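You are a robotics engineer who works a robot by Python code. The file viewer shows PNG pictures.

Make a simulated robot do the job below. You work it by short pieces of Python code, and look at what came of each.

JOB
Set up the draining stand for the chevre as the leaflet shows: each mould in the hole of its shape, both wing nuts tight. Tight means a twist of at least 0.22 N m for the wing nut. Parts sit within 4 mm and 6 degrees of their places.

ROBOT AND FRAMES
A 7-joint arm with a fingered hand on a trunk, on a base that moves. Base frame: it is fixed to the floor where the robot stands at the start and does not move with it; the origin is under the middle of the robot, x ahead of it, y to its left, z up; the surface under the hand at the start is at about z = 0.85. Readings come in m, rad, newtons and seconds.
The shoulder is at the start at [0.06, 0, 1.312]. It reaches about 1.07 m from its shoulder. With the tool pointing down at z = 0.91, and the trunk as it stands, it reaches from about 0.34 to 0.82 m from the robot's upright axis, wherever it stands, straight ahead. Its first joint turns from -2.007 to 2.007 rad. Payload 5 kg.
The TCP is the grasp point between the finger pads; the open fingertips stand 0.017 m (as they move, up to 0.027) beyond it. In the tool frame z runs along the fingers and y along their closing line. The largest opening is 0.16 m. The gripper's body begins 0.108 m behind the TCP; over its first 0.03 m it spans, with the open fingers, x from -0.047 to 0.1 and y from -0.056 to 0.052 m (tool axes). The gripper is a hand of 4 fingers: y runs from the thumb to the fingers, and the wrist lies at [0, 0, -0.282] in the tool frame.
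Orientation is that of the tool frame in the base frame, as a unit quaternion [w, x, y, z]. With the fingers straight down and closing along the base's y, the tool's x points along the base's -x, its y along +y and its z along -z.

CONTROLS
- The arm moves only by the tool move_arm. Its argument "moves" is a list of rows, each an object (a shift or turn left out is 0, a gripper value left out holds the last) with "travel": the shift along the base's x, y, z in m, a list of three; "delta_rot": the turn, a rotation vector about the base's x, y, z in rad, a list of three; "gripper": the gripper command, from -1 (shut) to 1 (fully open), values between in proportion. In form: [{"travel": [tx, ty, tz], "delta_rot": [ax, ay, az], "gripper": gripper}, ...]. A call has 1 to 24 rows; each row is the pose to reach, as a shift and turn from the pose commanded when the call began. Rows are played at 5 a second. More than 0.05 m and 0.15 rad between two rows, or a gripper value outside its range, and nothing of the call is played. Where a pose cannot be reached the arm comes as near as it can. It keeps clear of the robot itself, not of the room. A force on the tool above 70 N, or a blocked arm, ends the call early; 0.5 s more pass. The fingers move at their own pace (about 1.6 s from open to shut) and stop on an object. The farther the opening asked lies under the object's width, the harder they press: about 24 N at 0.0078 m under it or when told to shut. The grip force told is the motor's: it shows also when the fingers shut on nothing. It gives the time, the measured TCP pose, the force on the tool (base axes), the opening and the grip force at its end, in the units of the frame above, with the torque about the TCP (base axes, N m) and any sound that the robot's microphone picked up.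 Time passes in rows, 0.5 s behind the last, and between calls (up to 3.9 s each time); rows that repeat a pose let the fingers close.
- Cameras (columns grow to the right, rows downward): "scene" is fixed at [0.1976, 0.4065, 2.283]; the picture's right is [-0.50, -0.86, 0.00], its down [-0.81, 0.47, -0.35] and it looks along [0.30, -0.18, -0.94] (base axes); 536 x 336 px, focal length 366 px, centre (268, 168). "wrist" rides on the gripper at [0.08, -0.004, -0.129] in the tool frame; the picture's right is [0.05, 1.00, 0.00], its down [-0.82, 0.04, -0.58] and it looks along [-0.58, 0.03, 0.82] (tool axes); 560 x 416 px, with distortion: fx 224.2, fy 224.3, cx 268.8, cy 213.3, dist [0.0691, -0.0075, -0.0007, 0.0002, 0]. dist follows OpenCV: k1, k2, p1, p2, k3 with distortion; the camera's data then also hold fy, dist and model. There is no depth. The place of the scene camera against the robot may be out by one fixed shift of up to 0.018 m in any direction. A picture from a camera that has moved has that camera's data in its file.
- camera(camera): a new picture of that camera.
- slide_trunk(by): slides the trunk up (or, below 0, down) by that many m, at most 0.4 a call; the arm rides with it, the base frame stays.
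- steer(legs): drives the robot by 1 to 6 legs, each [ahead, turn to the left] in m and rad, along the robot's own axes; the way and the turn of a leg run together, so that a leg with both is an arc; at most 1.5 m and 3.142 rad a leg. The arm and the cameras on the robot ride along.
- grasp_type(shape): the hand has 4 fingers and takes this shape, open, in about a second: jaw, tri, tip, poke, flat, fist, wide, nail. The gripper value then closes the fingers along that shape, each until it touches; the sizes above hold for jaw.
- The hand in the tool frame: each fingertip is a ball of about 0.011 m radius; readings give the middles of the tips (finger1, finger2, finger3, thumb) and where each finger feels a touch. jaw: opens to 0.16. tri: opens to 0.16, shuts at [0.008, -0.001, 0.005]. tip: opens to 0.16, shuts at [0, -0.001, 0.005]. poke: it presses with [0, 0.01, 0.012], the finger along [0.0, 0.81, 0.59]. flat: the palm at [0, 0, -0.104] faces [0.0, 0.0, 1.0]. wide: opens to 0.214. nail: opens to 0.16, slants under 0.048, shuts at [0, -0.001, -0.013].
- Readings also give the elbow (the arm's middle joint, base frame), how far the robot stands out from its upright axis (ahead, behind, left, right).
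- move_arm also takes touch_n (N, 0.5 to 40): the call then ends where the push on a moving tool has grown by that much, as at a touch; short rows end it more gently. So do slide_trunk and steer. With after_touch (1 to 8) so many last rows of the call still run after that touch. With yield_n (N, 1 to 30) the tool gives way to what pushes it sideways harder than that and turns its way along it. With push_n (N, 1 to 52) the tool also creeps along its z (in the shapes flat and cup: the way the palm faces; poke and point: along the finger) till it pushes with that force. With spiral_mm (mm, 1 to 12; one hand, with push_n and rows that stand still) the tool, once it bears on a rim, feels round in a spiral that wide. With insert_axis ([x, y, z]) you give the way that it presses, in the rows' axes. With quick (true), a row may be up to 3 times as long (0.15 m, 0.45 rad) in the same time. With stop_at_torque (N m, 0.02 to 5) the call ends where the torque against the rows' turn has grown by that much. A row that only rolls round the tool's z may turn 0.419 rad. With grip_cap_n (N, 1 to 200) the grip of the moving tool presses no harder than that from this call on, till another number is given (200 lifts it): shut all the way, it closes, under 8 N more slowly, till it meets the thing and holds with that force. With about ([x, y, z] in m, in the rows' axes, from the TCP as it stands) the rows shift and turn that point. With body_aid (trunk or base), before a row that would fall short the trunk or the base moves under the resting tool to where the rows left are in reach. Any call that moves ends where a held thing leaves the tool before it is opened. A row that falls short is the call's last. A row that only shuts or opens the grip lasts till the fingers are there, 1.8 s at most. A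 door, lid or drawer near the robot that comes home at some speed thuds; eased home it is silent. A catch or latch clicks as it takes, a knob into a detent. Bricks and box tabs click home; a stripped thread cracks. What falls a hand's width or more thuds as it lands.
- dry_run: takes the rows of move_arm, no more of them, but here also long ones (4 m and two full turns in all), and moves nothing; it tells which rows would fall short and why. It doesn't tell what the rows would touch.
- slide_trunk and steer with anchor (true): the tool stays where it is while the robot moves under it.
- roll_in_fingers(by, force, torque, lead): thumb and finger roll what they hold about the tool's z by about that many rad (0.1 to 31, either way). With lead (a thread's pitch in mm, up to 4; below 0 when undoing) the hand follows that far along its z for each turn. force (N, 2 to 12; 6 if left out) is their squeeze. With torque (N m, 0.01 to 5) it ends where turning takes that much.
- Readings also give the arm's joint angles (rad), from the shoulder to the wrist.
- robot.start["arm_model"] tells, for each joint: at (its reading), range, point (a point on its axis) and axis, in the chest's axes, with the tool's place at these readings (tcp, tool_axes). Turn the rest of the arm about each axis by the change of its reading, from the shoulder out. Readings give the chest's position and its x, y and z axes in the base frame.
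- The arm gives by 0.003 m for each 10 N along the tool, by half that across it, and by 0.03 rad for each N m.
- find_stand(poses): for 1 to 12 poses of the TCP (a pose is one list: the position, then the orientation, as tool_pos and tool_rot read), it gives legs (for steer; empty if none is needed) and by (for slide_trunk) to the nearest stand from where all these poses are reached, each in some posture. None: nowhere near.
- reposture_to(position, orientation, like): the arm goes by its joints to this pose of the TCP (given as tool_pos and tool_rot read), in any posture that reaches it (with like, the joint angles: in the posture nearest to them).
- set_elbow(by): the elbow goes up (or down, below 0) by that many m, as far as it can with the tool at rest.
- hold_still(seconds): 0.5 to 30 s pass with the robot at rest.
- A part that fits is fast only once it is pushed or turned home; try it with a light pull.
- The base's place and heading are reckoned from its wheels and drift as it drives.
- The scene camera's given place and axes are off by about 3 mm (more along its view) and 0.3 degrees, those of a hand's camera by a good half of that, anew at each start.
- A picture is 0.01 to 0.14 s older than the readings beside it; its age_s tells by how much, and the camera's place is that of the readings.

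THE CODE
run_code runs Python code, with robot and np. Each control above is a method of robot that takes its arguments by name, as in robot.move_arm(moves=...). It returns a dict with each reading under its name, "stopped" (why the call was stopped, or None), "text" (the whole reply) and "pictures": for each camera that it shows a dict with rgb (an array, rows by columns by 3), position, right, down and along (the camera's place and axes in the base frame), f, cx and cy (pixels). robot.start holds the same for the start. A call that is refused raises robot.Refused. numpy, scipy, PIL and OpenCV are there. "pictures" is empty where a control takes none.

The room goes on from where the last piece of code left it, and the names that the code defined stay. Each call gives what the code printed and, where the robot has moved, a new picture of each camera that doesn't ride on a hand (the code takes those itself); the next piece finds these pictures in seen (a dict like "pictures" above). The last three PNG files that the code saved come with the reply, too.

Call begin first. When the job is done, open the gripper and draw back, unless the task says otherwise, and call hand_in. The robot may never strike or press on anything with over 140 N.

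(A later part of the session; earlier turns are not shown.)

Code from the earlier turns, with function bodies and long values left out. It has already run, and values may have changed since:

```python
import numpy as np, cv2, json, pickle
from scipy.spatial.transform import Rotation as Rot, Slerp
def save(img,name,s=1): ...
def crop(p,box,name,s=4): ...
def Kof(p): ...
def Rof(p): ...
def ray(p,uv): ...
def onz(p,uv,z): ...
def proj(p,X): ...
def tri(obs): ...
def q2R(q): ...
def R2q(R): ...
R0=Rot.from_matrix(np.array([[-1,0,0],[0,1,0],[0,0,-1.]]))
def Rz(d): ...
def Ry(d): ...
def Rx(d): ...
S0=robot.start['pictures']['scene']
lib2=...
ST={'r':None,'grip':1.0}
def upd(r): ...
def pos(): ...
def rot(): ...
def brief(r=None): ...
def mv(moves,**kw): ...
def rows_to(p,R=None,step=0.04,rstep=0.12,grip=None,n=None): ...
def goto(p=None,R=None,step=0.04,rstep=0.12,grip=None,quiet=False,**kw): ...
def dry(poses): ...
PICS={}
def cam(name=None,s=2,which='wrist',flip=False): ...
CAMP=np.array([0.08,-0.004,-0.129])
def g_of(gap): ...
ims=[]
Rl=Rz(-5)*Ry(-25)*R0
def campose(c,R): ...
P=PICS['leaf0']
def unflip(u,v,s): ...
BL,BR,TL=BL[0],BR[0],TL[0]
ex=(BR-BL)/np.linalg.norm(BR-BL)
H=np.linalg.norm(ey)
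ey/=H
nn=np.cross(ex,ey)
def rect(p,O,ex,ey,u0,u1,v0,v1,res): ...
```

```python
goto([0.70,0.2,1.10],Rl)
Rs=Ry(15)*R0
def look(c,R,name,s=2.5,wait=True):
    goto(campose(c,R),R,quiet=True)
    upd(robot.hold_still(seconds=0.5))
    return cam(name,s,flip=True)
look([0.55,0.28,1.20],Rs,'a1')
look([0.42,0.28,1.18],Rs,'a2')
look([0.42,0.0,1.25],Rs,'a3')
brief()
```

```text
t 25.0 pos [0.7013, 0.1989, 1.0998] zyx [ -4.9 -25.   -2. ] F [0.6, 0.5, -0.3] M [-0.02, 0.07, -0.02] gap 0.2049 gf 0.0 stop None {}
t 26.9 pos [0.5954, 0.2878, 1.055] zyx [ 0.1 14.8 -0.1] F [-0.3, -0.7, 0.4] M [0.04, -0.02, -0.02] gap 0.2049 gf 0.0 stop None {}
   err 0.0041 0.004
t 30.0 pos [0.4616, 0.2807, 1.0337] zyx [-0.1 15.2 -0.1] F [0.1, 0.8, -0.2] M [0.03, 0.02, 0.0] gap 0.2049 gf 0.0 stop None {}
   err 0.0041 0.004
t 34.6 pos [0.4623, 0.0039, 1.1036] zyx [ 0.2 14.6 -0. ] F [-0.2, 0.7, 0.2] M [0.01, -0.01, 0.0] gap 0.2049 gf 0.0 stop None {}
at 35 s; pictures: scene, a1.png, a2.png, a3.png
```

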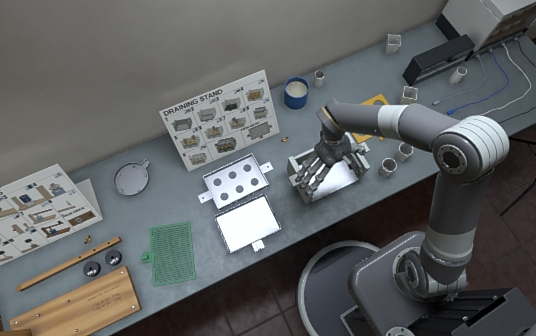

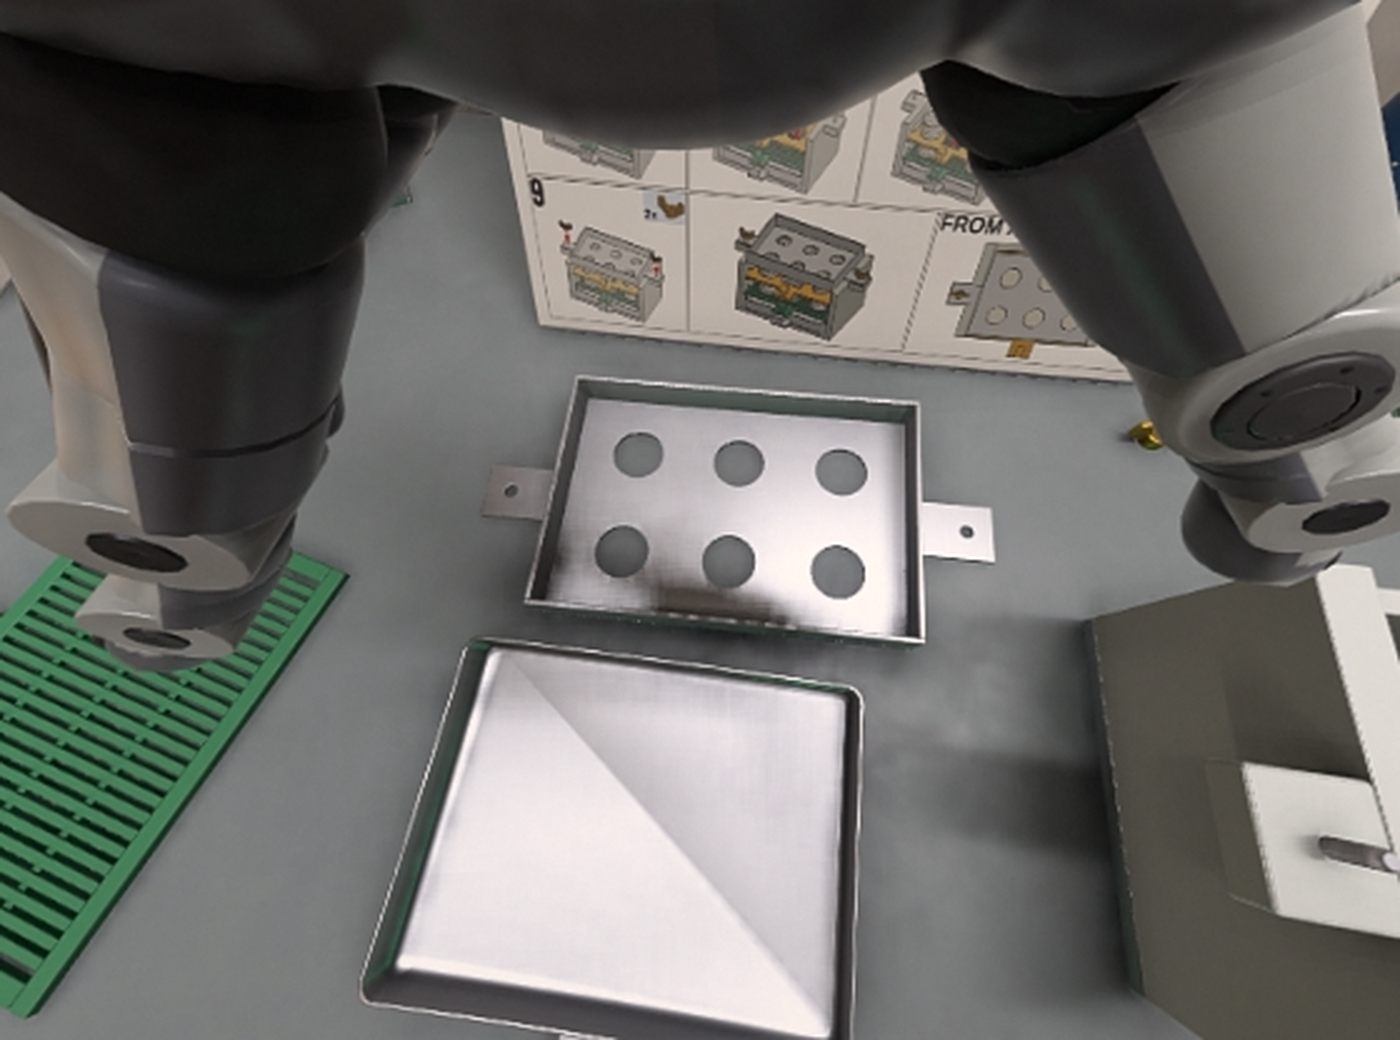

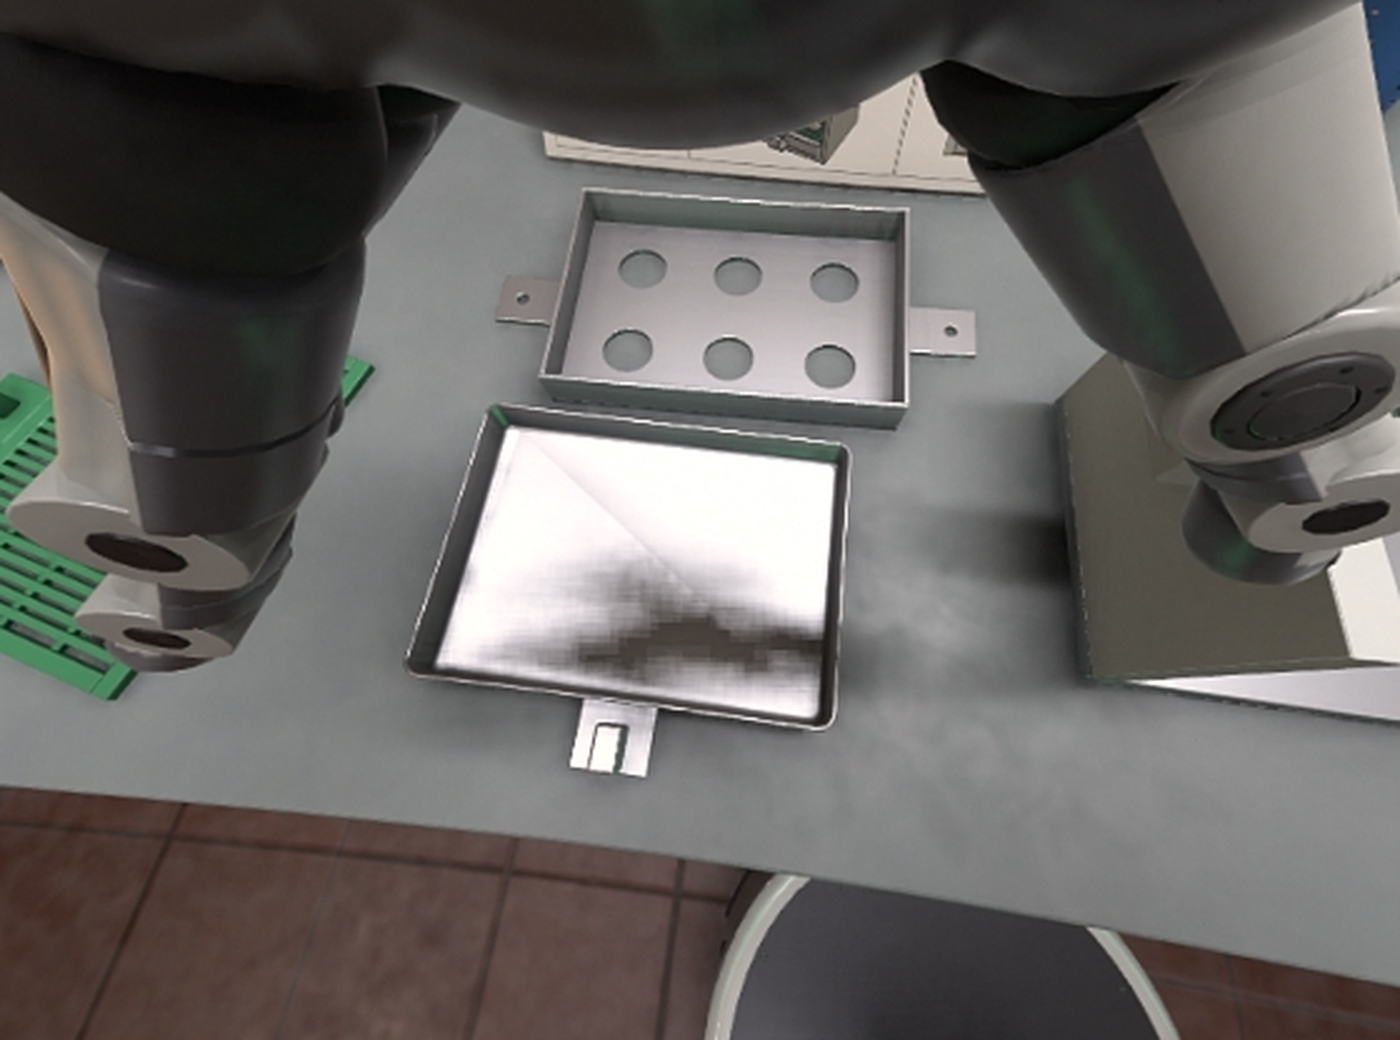

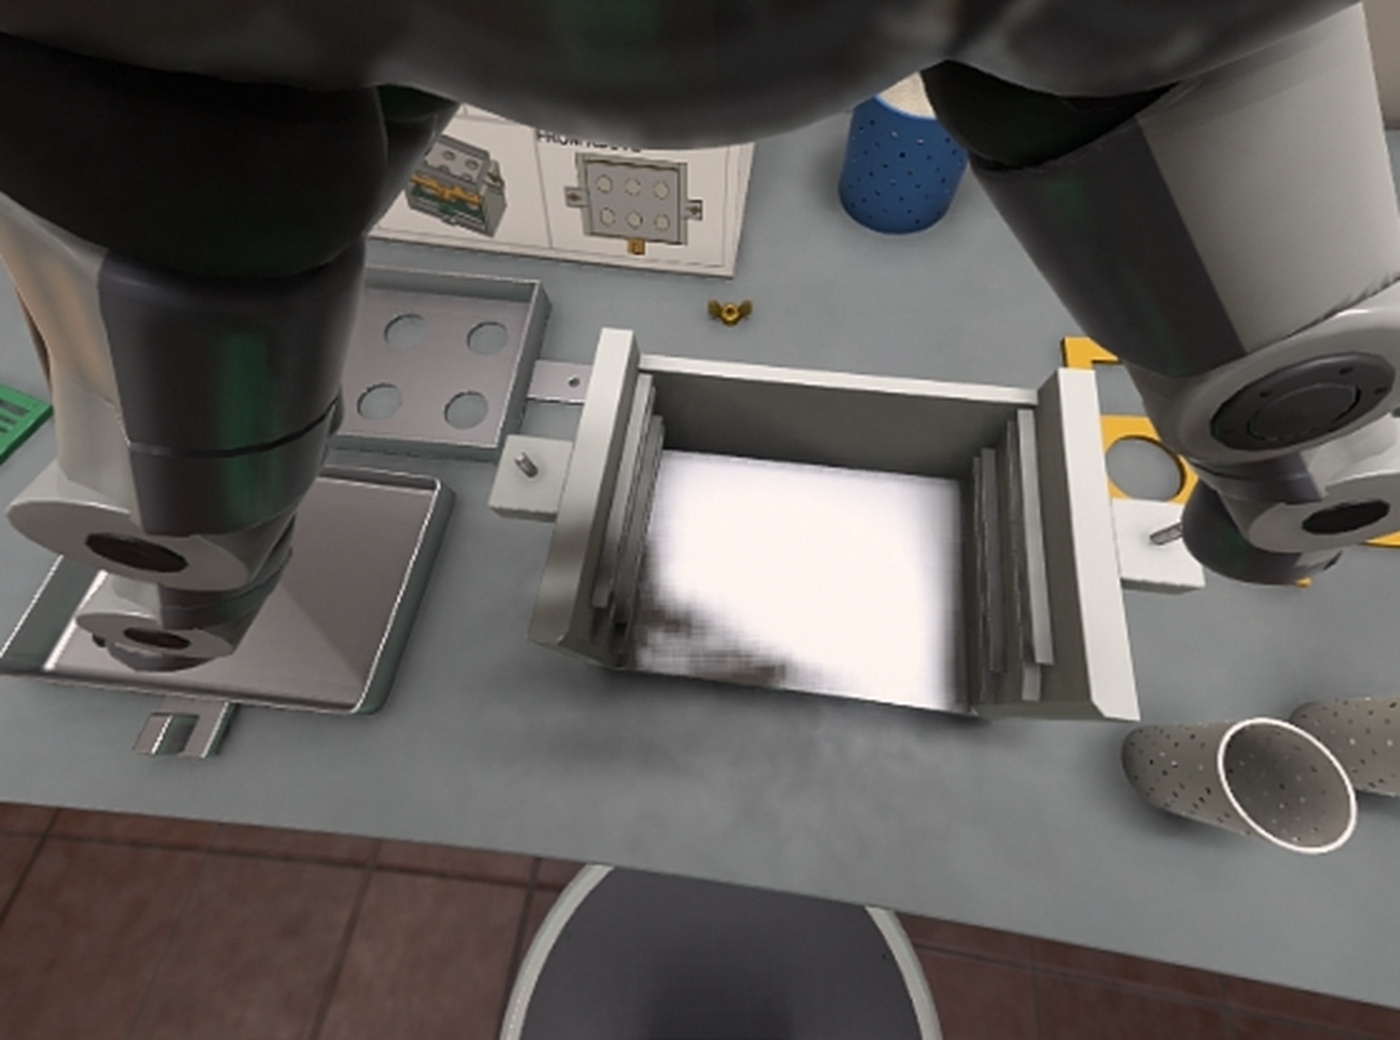

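```python
lib3=r'''
CMD={'p':None,'R':None}
def sync():
    CMD['p']=pos();CMD['R']=rot()
def mv(moves,**kw):
    r=upd(robot.move_arm(moves=moves,**kw))
    special=any(k in kw for k in('push_n','yield_n','about','spiral_mm','body_aid'))
    if r['stopped'] or special:
        sync()
    else:
        l=moves[-1]
        CMD['p']=CMD['p']+np.array(l.get('travel',[0,0,0]),float)
        CMD['R']=Rot.from_rotvec(l.get('delta_rot',[0,0,0]))*CMD['R']
        if np.linalg.norm(CMD['p']-pos())>0.012: 
            print('  (cmd far from measured, resync)',CMD['p']-pos()); sync()
    return r
def rows_to(p,R=None,step=0.04,rstep=0.12,grip=None,n=None):
    p0=CMD['p'];Rc=CMD['R']
    d=np.array(p,float)-p0
    rv=np.zeros(3) if R is None else (R*Rc.inv()).as_rotvec()
    if n is None: n=max(1,int(np.ceil(np.linalg.norm(d)/step)),int(np.ceil(np.linalg.norm(rv)/rstep)))
    rows=[]
    for i in range(1,n+1):
        row={'travel':(d*i/n).tolist(),'delta_rot':(rv*i/n).tolist()}
        if grip is not None: row['gripper']=grip
        rows.append(row)
    return rows
def goto(p=None,R=None,step=0.04,rstep=0.12,grip=None,quiet=False,settle=1,**kw):
    if p is None: p=CMD['p']
    if R is None: R=CMD['R']
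    for it in range(12):
        rows=rows_to(p,R,step,rstep,grip)
        last=len(rows)+settle<=24
        rr=rows+[rows[-1]]*settle if last else rows[:min(24,len(rows)-1)] if len(rows)>1 else rows
        r=mv(rr,**kw)
        if r['stopped'] or last: break
    err=np.linalg.norm(np.array(p)-pos()); ae=(R*rot().inv()).magnitude()
    if not quiet or r['stopped'] or err>0.004:
        brief(r)
    if err>0.004 or ae>0.03: print('   err',np.round(np.array(p)-pos(),4),round(ae,3))
    return r
def dry(poses):
    p0=CMD['p'];Rc=CMD['R']
    rows=[{'travel':(np.array(p)-p0).tolist(),'delta_rot':(R*Rc.inv()).as_rotvec().tolist()} for p,R in poses]
    r=robot.dry_run(moves=rows); print(r['text']); return r
def hold(s=0.5): return upd(robot.hold_still(seconds=s))
def campose(c,R): return np.array(c)-R.apply(CAMP)
def look(c,R,name,s=2.5):
    r=goto(campose(c,R),R,quiet=True)
    hold(0.5)
    return cam(name,s,flip=True)
def uf(u,v,s=2.5):
    # pixel of flipped, enlarged picture -> raw pixel
    return np.array([559-((u+0.5)/s-0.5),415-((v+0.5)/s-0.5)])
def rect(p,O,ex,ey,u0,u1,v0,v1,res):
    us=np.arange(u0,u1,res);vs=np.arange(v1,v0,-res)
    U,V=np.meshgrid(us,vs)
    X=np.array(O)+U[...,None]*np.array(ex)+V[...,None]*np.array(ey)
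    uv=proj(p,X.reshape(-1,3)).reshape(U.shape+(2,)).astype(np.float32)
    return cv2.remap(p['rgb'],uv[...,0],uv[...,1],cv2.INTER_CUBIC)
'''
open('/workdir/lib3.py','w').write(lib3)
exec(lib3)
hold(0.5);sync();brief()
look([0.55,-0.05,1.25],Ry(25)*R0,'a4')
look([0.50,-0.36,1.22],Rs,'a5')
look([0.33,-0.20,1.17],Rz(25)*R0,'a6')
print(ST['r']['joint angles'])
```

```text
t 37.6 pos [0.4624, 0.004, 1.1036] zyx [ 0.2 14.6 -0. ] F [0.0, -0.2, -0.1] M [-0.02, 0.01, 0.04] gap 0.2049 gf 0.0 stop None {}
[0.918, 0.394, 0.51, 2.342, -0.553, 0.564, -2.227]
at 48 s; pictures: scene, a4.png, a5.png, a6.png
```

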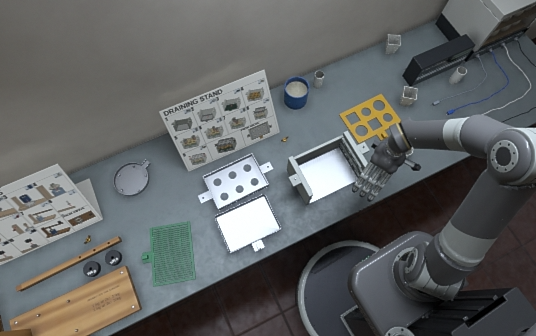

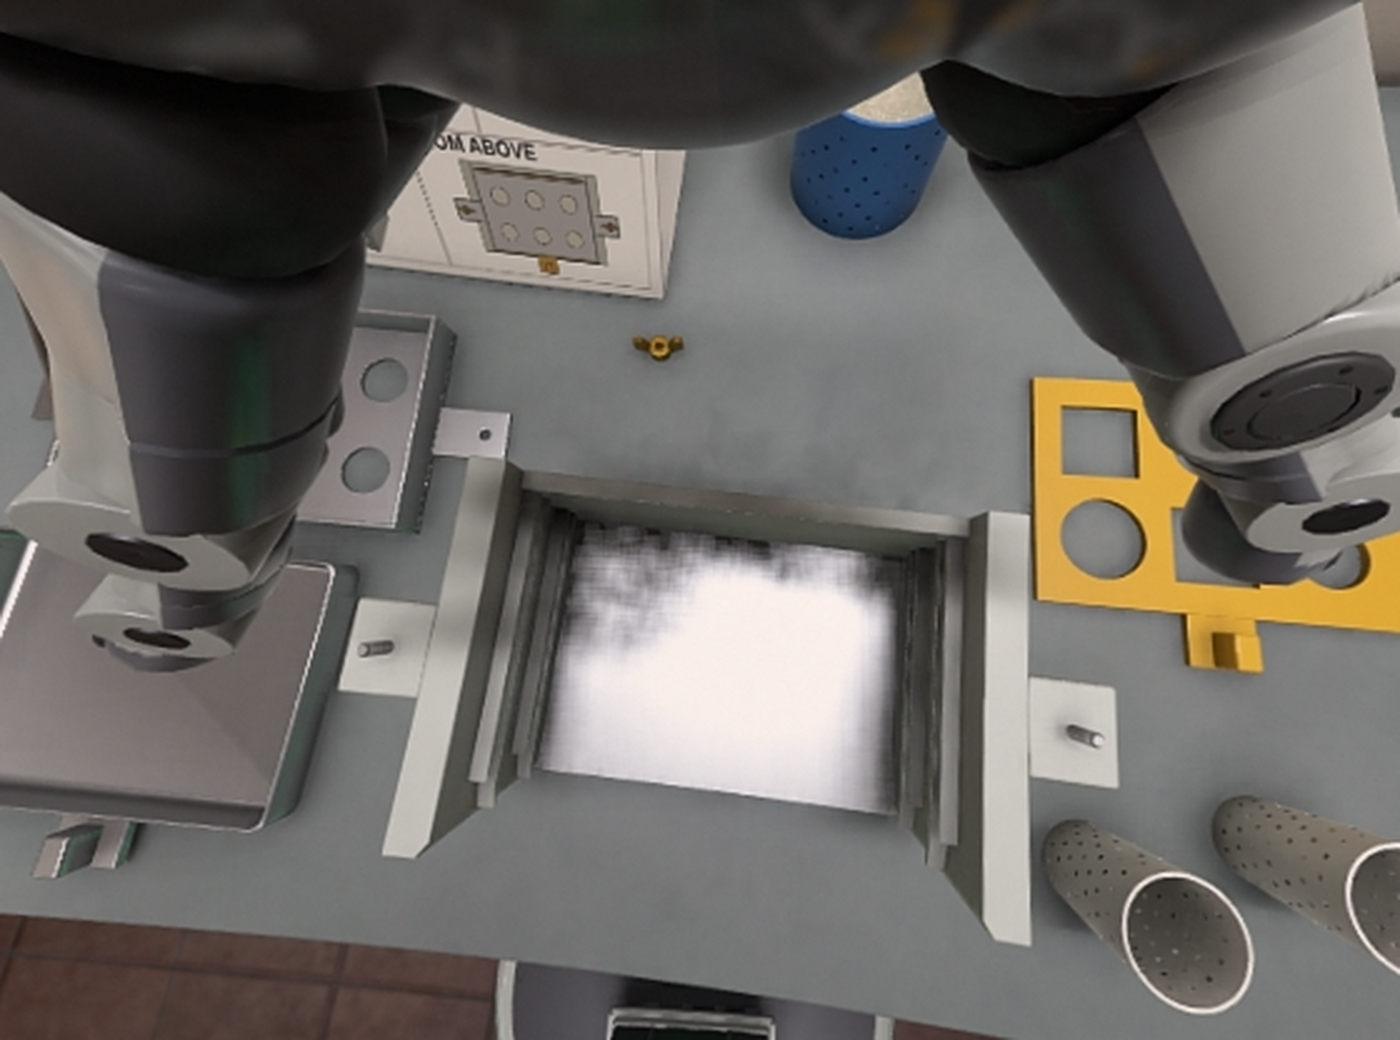

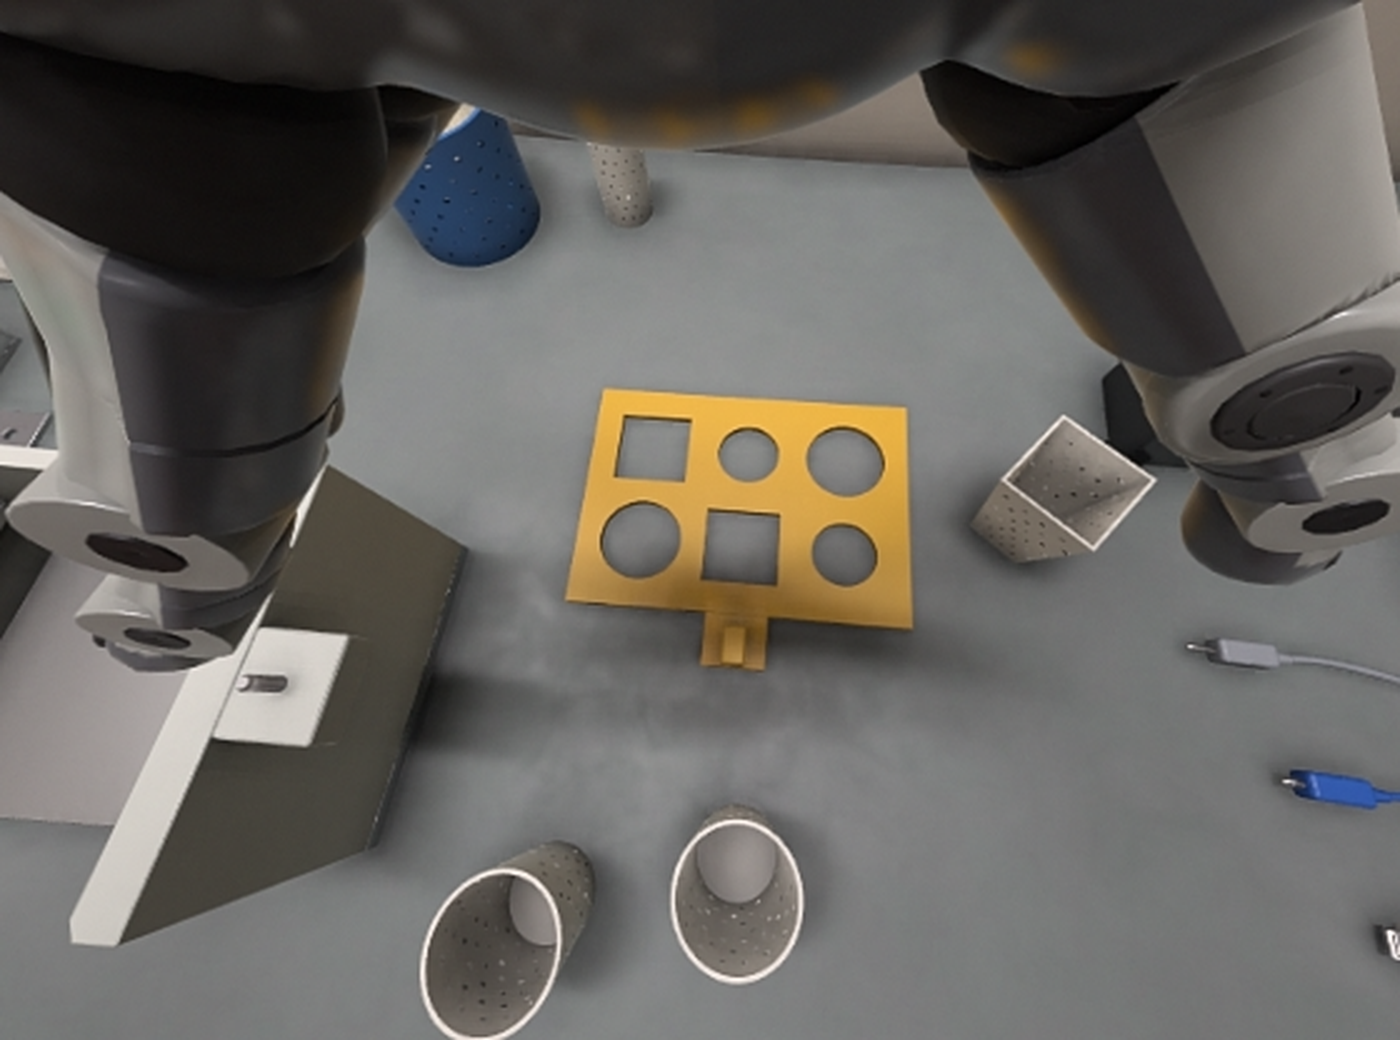

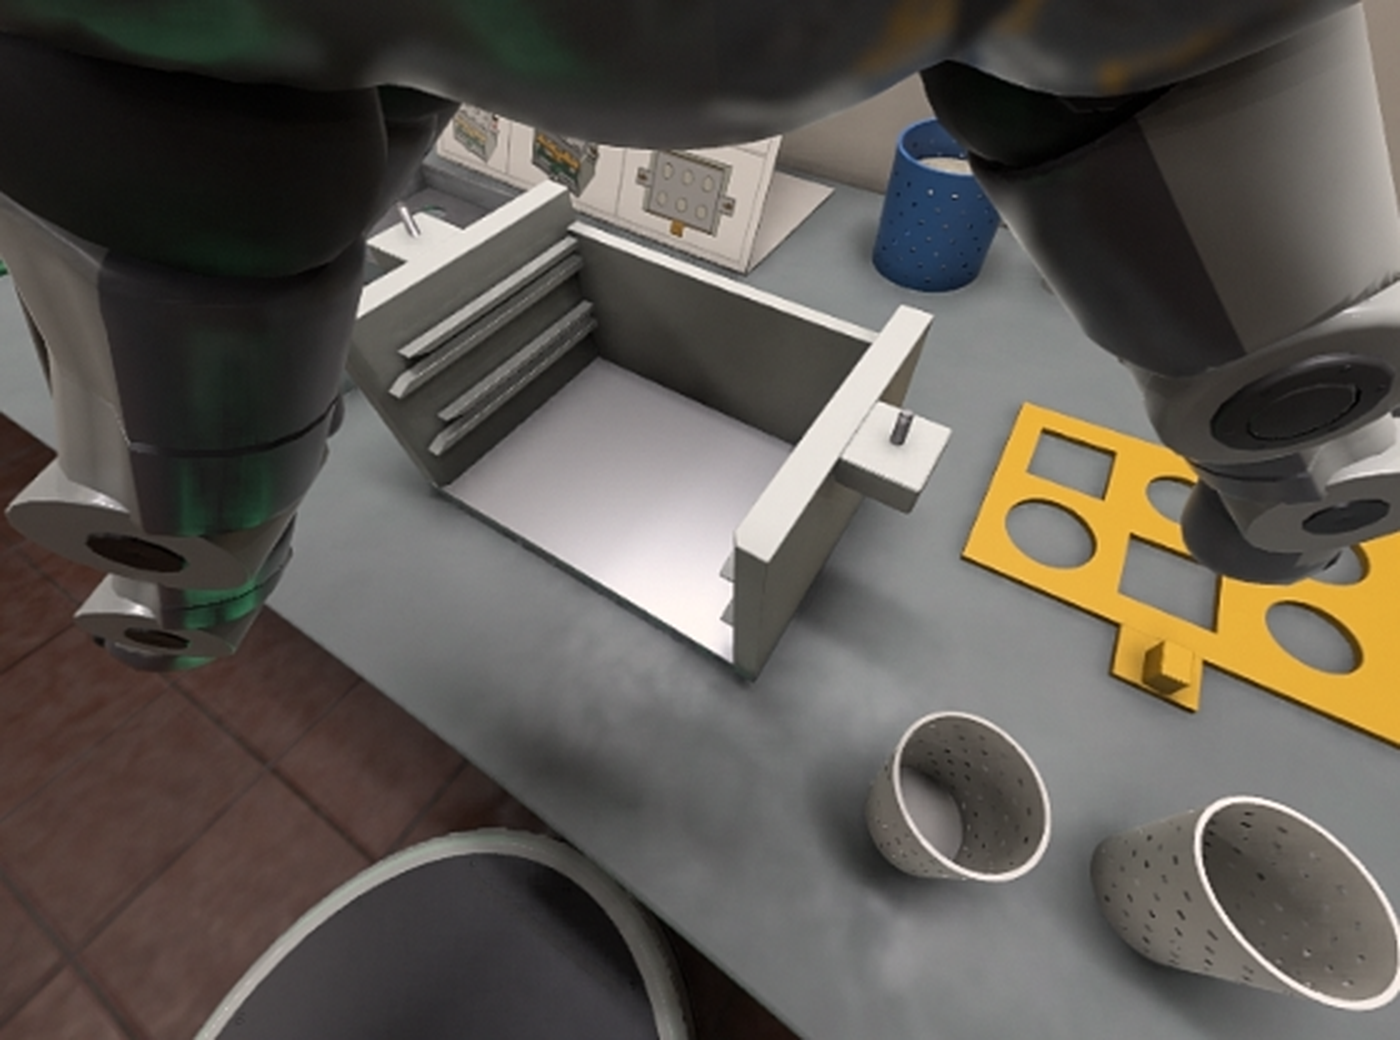

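```python
def T(name,**kw):
    X,res=tri([(PICS[k],uf(*v)) for k,v in kw.items()])
    print(name,X,[list(r) for r in np.round(res,1).tolist()]); return X
LBO=T('LBO',a3=(602,328),a4=(469,456),a6=(546,180))
LBI=T('LBI',a3=(633,330),a4=(505,459),a6=(567,189))
RBI=T('RBI',a3=(1058,369),a4=(988,511),a6=(902,305))
RBO=T('RBO',a3=(1094,371),a4=(1028,515),a6=(934,316))
LFO=T('LFO',a3=(528,640),a4=(384,854))
RFO=T('RFO',a3=(1138,719),a4=(1030,945),a5=(119,945),a6=(768,562))
LS=T('Lstud',a3=(519,456),a4=(362,650),a6=(402,205))
RS=T('Rstud',a4=(1097,740),a5=(244,684),a6=(905,413))
T('nut',a3=(730,312),a4=(659,347))
T('yBL',a4=(1032,378),a5=(604,389),a6=(1024,402))
T('yFL',a4=(1037,599),a5=(566,599),a6=(962,552))
T('floorFL',a4=(537,768),a6=(443,486))
T('floorBL',a3=(663,450),a6=(598,358))
T('RF bottom',a5=(372,847),a6=(750,681))
T('lid holeL',a1=(511,491),a2=(522,298))
T('lid holeR',a1=(966,532),a2=(950,331),a3=(573,381),a4=(485,435))
T('lid BL',a1=(577,377),a2=(583,188))
T('lid BR',a1=(920,402),a2=(908,209),a3=(540,281),a4=(436,315))
T('lid FL',a1=(526,602),a2=(540,376))
T('lid FR',a1=(924,641),a2=(908,406),a3=(501,446),a4=(395,527))
```

```text
LBO [0.6136 0.0811 0.9905] [[-0.1, 0.3], [-0.6, 0.1], [0.5, -0.2]]
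LBI [0.6131 0.0642 0.9896] [[0.1, -0.1], [-0.7, 0.2], [0.4, 0.1]]
RBI [ 0.5964 -0.1631  0.9899] [[0.1, 0.4], [-1.0, 0.1], [0.9, -0.6]]
RBO [ 0.5952 -0.1805  0.9899] [[0.2, 0.2], [-1.0, 0.1], [0.7, -0.4]]
LFO [0.443  0.0931 0.9892] [[0.1, 0.1], [-0.2, -0.1]]
RFO [ 0.4255 -0.1677  0.9906] [[-0.1, 0.5], [-0.4, 0.6], [-0.2, -1.1], [1.1, 0.2]]
Lstud [0.5255 0.1051 1.0075] [[-0.5, 0.1], [-0.8, 0.8], [1.2, 0.1]]
Rstud [ 0.5038 -0.1904  1.0082] [[-0.5, -0.2], [-0.5, 0.2], [0.5, 0.1]]
nut [0.7358 0.017  0.8585] [[0.2, 0.1], [-0.2, -0.1]]
yBL [ 0.7199 -0.2547  0.856 ] [[-0.5, -0.0], [-0.4, 0.0], [0.9, 0.2]]
yFL [ 0.5629 -0.2489  0.8569] [[-0.3, 0.1], [-0.1, -0.1], [0.4, 0.0]]
floorFL [0.4436 0.0744 0.8668] [[0.0, -0.1], [-0.1, -0.0]]
floorBL [0.6011 0.0611 0.8647] [[-0.0, 0.0], [0.0, -0.0]]
RF bottom [ 0.4251 -0.1659  0.8564] [[-0.4, -0.4], [0.2, 0.6]]
lid holeL [0.6777 0.4324 0.8578] [[0.5, 0.0], [-0.5, -0.1]]
lid holeR [0.6638 0.1405 0.8562] [[0.4, 0.2], [-0.4, -0.3], [-0.2, 0.1], [0.3, 0.0]]
lid BL [0.7498 0.393  0.8826] [[0.5, 0.1], [-0.5, -0.1]]
lid BR [0.7415 0.1716 0.8806] [[0.8, 0.1], [-0.6, -0.2], [-0.1, 0.5], [-0.0, -0.5]]
lid FL [0.6022 0.4008 0.8815] [[0.4, 0.0], [-0.4, -0.1]]
lid FR [0.5918 0.1784 0.8795] [[0.1, 0.1], [-0.5, -0.5], [1.0, 0.3], [-0.9, 0.2]]
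at 48 s; pictures: none, as the robot has not moved
```

```python
goto([0.50,-0.05,1.18],R0)
r=upd(robot.steer(legs=[[-0.16,0]]));print(r['text']);hold();sync()
ims=[]
for sh in ['tip','tri','jaw']:
    upd(robot.grasp_type(shape=sh))
    for g in [0.04,0.012]:
        r=mv([{'gripper':g_of(g)}]*4)
        print(sh,g,r['finger_gap'],r['fingertips'])
        ims.append(cam()['rgb'][::-1,::-1])
save(np.vstack([np.hstack(ims[0::2]),np.hstack(ims[1::2])]),'shapes.png',1.0)
```

```text
t 52.2 pos [0.5008, -0.0489, 1.1806] zyx [-0.2  0.1 -0.1] F [0.2, 0.3, -0.5] M [-0.01, -0.02, 0.0] gap 0.2049 gf 0.0 stop None {}
t: 54.5
tool_pos: [0.3427, -0.0512, 1.1811]
tool_rot: [-0.001, 0.002, 1.0, -0.001]
force: [-0.1, 0.6, 0.3]
moment: [0.03, -0.03, 0.03]
finger_gap: 0.2049
grasp_force: 0.1
shape: wide
fingertips: [[0.0306, 0.1157, -0.008], [0.0, 0.1179, -0.0107], [-0.0305, 0.1181, -0.0121], [0.0, -0.1204, -0.0151]]
joint angles: [0.648, 0.241, 0.593, 2.058, -0.456, 1.045, -1.803]
elbow: [0.0125, -0.0584, 1.6816]
trunk travel left (down, up): [-0.921, 0.069]
robot x, y, heading: [-0.1615, 0.0005, 0.004]
stands out: [0.557, 0.302, 0.345, 0.345]
chest position: [-0.1583, 0.0001, 1.3118]
chest axes: [[1.0, -0.0017, 0.0001], [0.0017, 1.0, 0.0], [-0.0001, 0.0, 1.0]]
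tip 0.04 0.0393 [[0.0299, 0.123, -0.013], [-0.0002, 0.0305, 0.0061], [-0.0301, 0.1243, -0.0156], [0.0001, -0.0332, 0.0035]]
tip 0.012 0.0113 [[0.0302, 0.1251, -0.0152], [-0.0004, 0.0161, 0.0063], [-0.0298, 0.1253, -0.0153], [-0.0002, -0.0183, 0.0041]]
tri 0.04 0.0402 [[0.0295, 0.0304, 0.0052], [-0.0006, 0.0299, 0.0062], [-0.0298, 0.1245, -0.015], [-0.0001, -0.0325, 0.0045]]
tri 0.012 0.0122 [[0.0301, 0.017, 0.0061], [0.0004, 0.017, 0.0063], [-0.0298, 0.1245, -0.015], [-0.0006, -0.0192, 0.0036]]
jaw 0.04 0.0391 [[0.0309, 0.0299, 0.0056], [0.0003, 0.0302, 0.0052], [-0.0303, 0.0306, 0.0054], [-0.0001, -0.0331, 0.0037]]
jaw 0.012 0.0124 [[0.0298, 0.0153, 0.0064], [0.0007, 0.0169, 0.0059], [-0.0301, 0.0156, 0.0075], [-0.0005, -0.0175, 0.0023]]
at 73 s; pictures: scene, shapes.png
```

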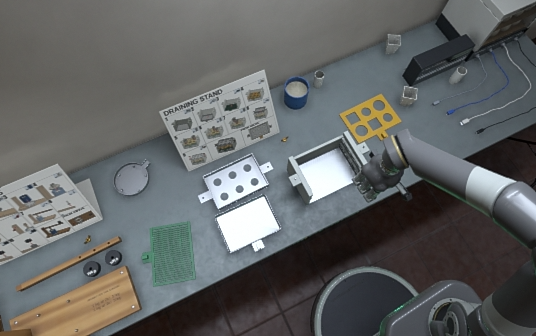

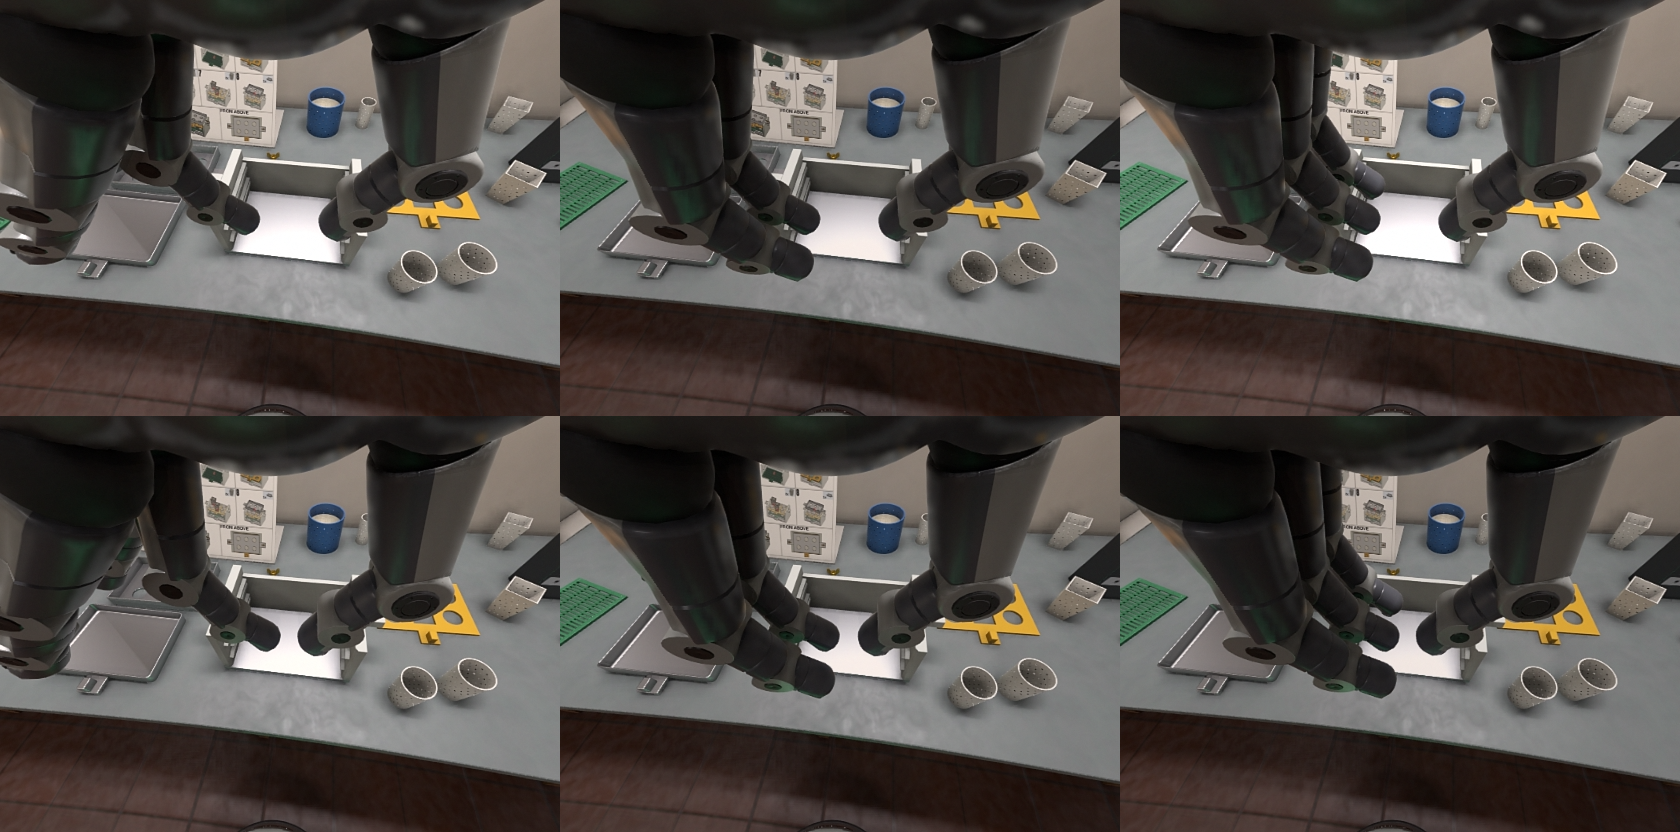

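```python
upd(robot.grasp_type(shape='wide'));mv([{'gripper':1}]*2)
look([0.24,-0.03,1.12],Rz(-4)*Ry(-15)*R0,'b1')
look([0.21,-0.03,1.02],Rz(-4)*Ry(-35)*R0,'b2')
look([0.27,0.08,1.06],Rz(-40)*Ry(-20)*R0,'b3')
brief()
```

```text
t 80.5 pos [0.3584, 0.0096, 0.9677] zyx [-38.5 -15.9 -12.1] F [-16.2, 4.2, 1.9] M [0.07, -0.5, 1.73] gap 0.2139 gf 0.1 stop None {'touch': [None, None, [-0.0362, 0.1292, -0.0061], None]}
   err [ 0.0056 -0.0032 -0.0016] 0.057
t 81.0 pos [0.3596, 0.0083, 0.9677] zyx [-38.9 -15.8 -12.3] F [-12.3, 2.9, -0.8] M [-0.15, -0.11, 1.43] gap 0.214 gf 0.1 stop None {'touch': [None, None, [-0.0364, 0.1297, -0.0069], None]}
at 81 s; pictures: scene, b1.png, b2.png, b3.png
```

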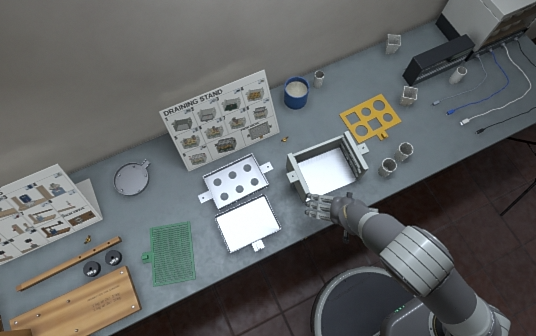

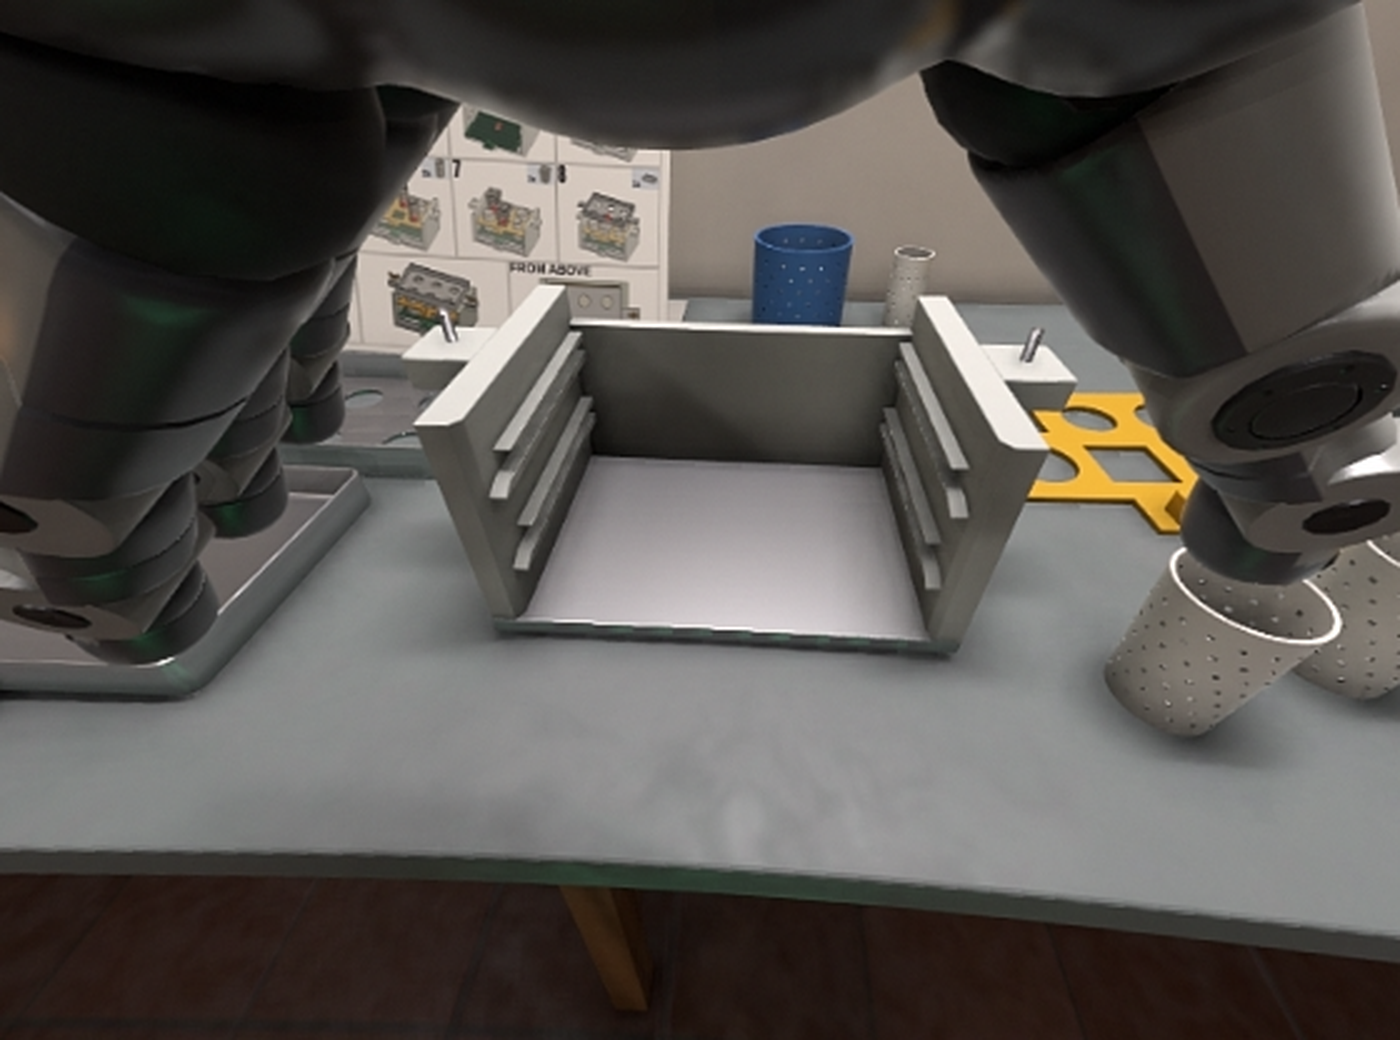

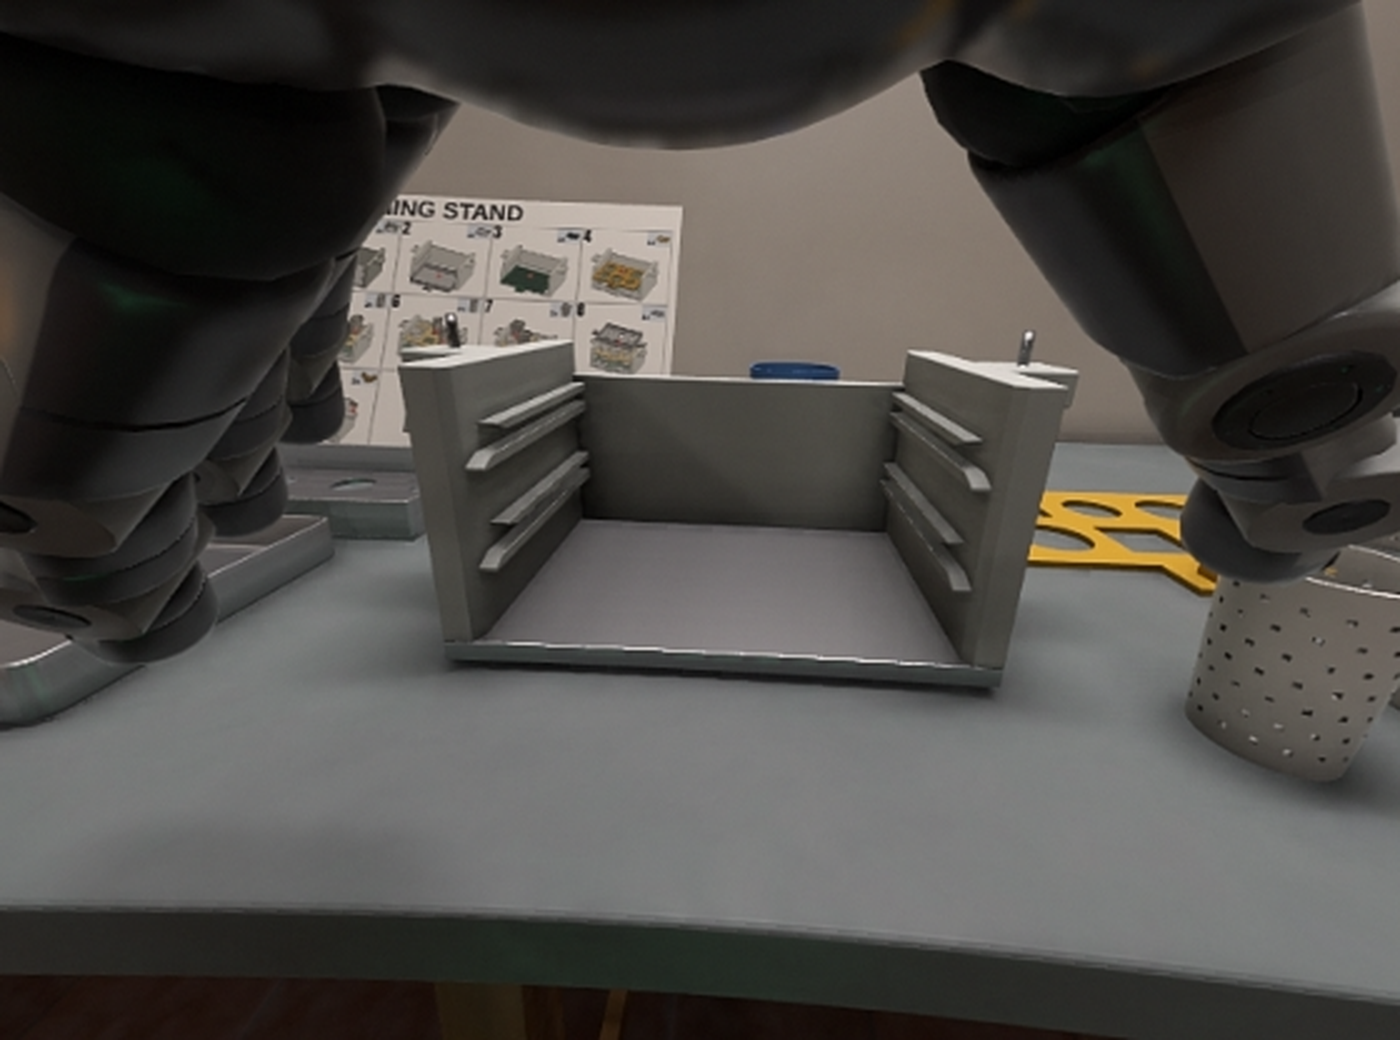

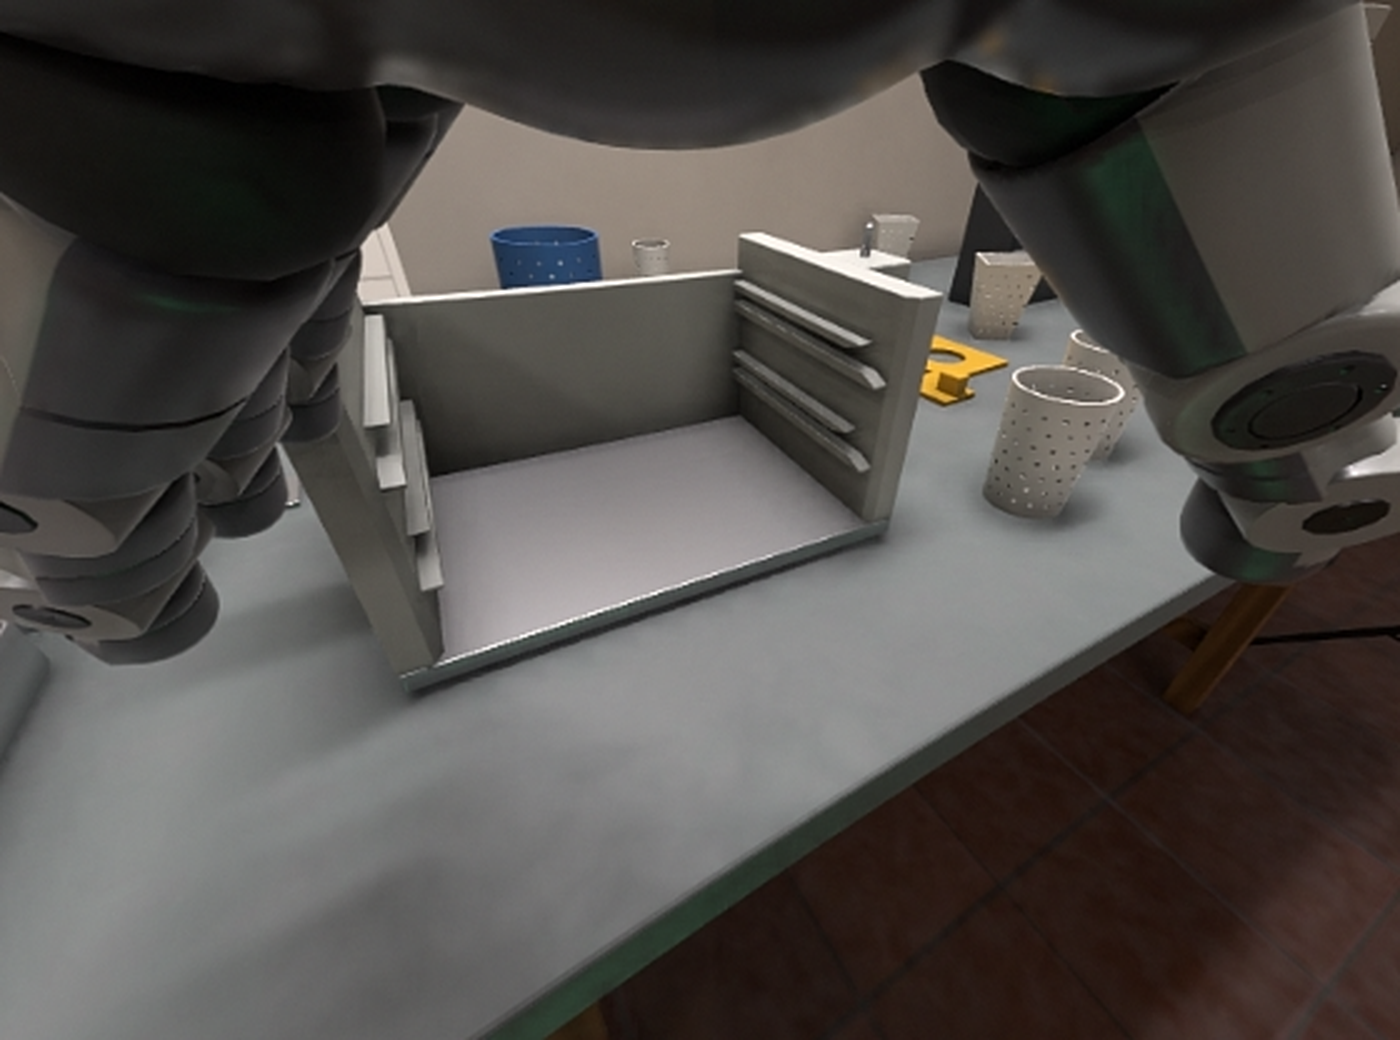

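```python
goto(CMD['p']+[-0.04,0.0,0.01])
goto(CMD['p']+[0,0.0,0.10])
goto([0.33,-0.03,1.10],Rz(-4)*R0)
look([0.24,-0.03,1.12],Rz(-4)*Ry(-15)*R0,'b4',0)
a=PICS['b1']['rgb'][::-1,::-1];b=PICS['b4']['rgb'][::-1,::-1]
print(PICS['b1']['position'],PICS['b4']['position'],PICS['b1']['along'],PICS['b4']['along'])
save(np.dstack([a.mean(2),b.mean(2),b.mean(2)]).astype(np.uint8),'diff.png',2.5)
```

```text
t 82.1 pos [0.3244, 0.0076, 0.9773] zyx [-41.9 -15.1 -13.2] F [-0.1, 0.5, 0.7] M [-0.01, 0.0, 0.0] gap 0.214 gf 0.0 stop None {}
t 83.3 pos [0.3245, 0.0067, 1.0759] zyx [-41.9 -15.1 -13.2] F [0.0, -0.4, -0.2] M [0.0, -0.01, 0.02] gap 0.214 gf 0.0 stop None {}
t 85.2 pos [0.3305, -0.0301, 1.1009] zyx [-3.7 -0.2 -0. ] F [-0.2, -0.1, 0.7] M [-0.01, 0.05, 0.04] gap 0.214 gf 0.2 stop None {}
[ 0.2408 -0.0321  1.1194] [ 0.2407 -0.0301  1.1205] [ 0.7657 -0.0275 -0.6425] [ 0.767  -0.0256 -0.641 ]
at 87 s; pictures: scene, diff.png
```

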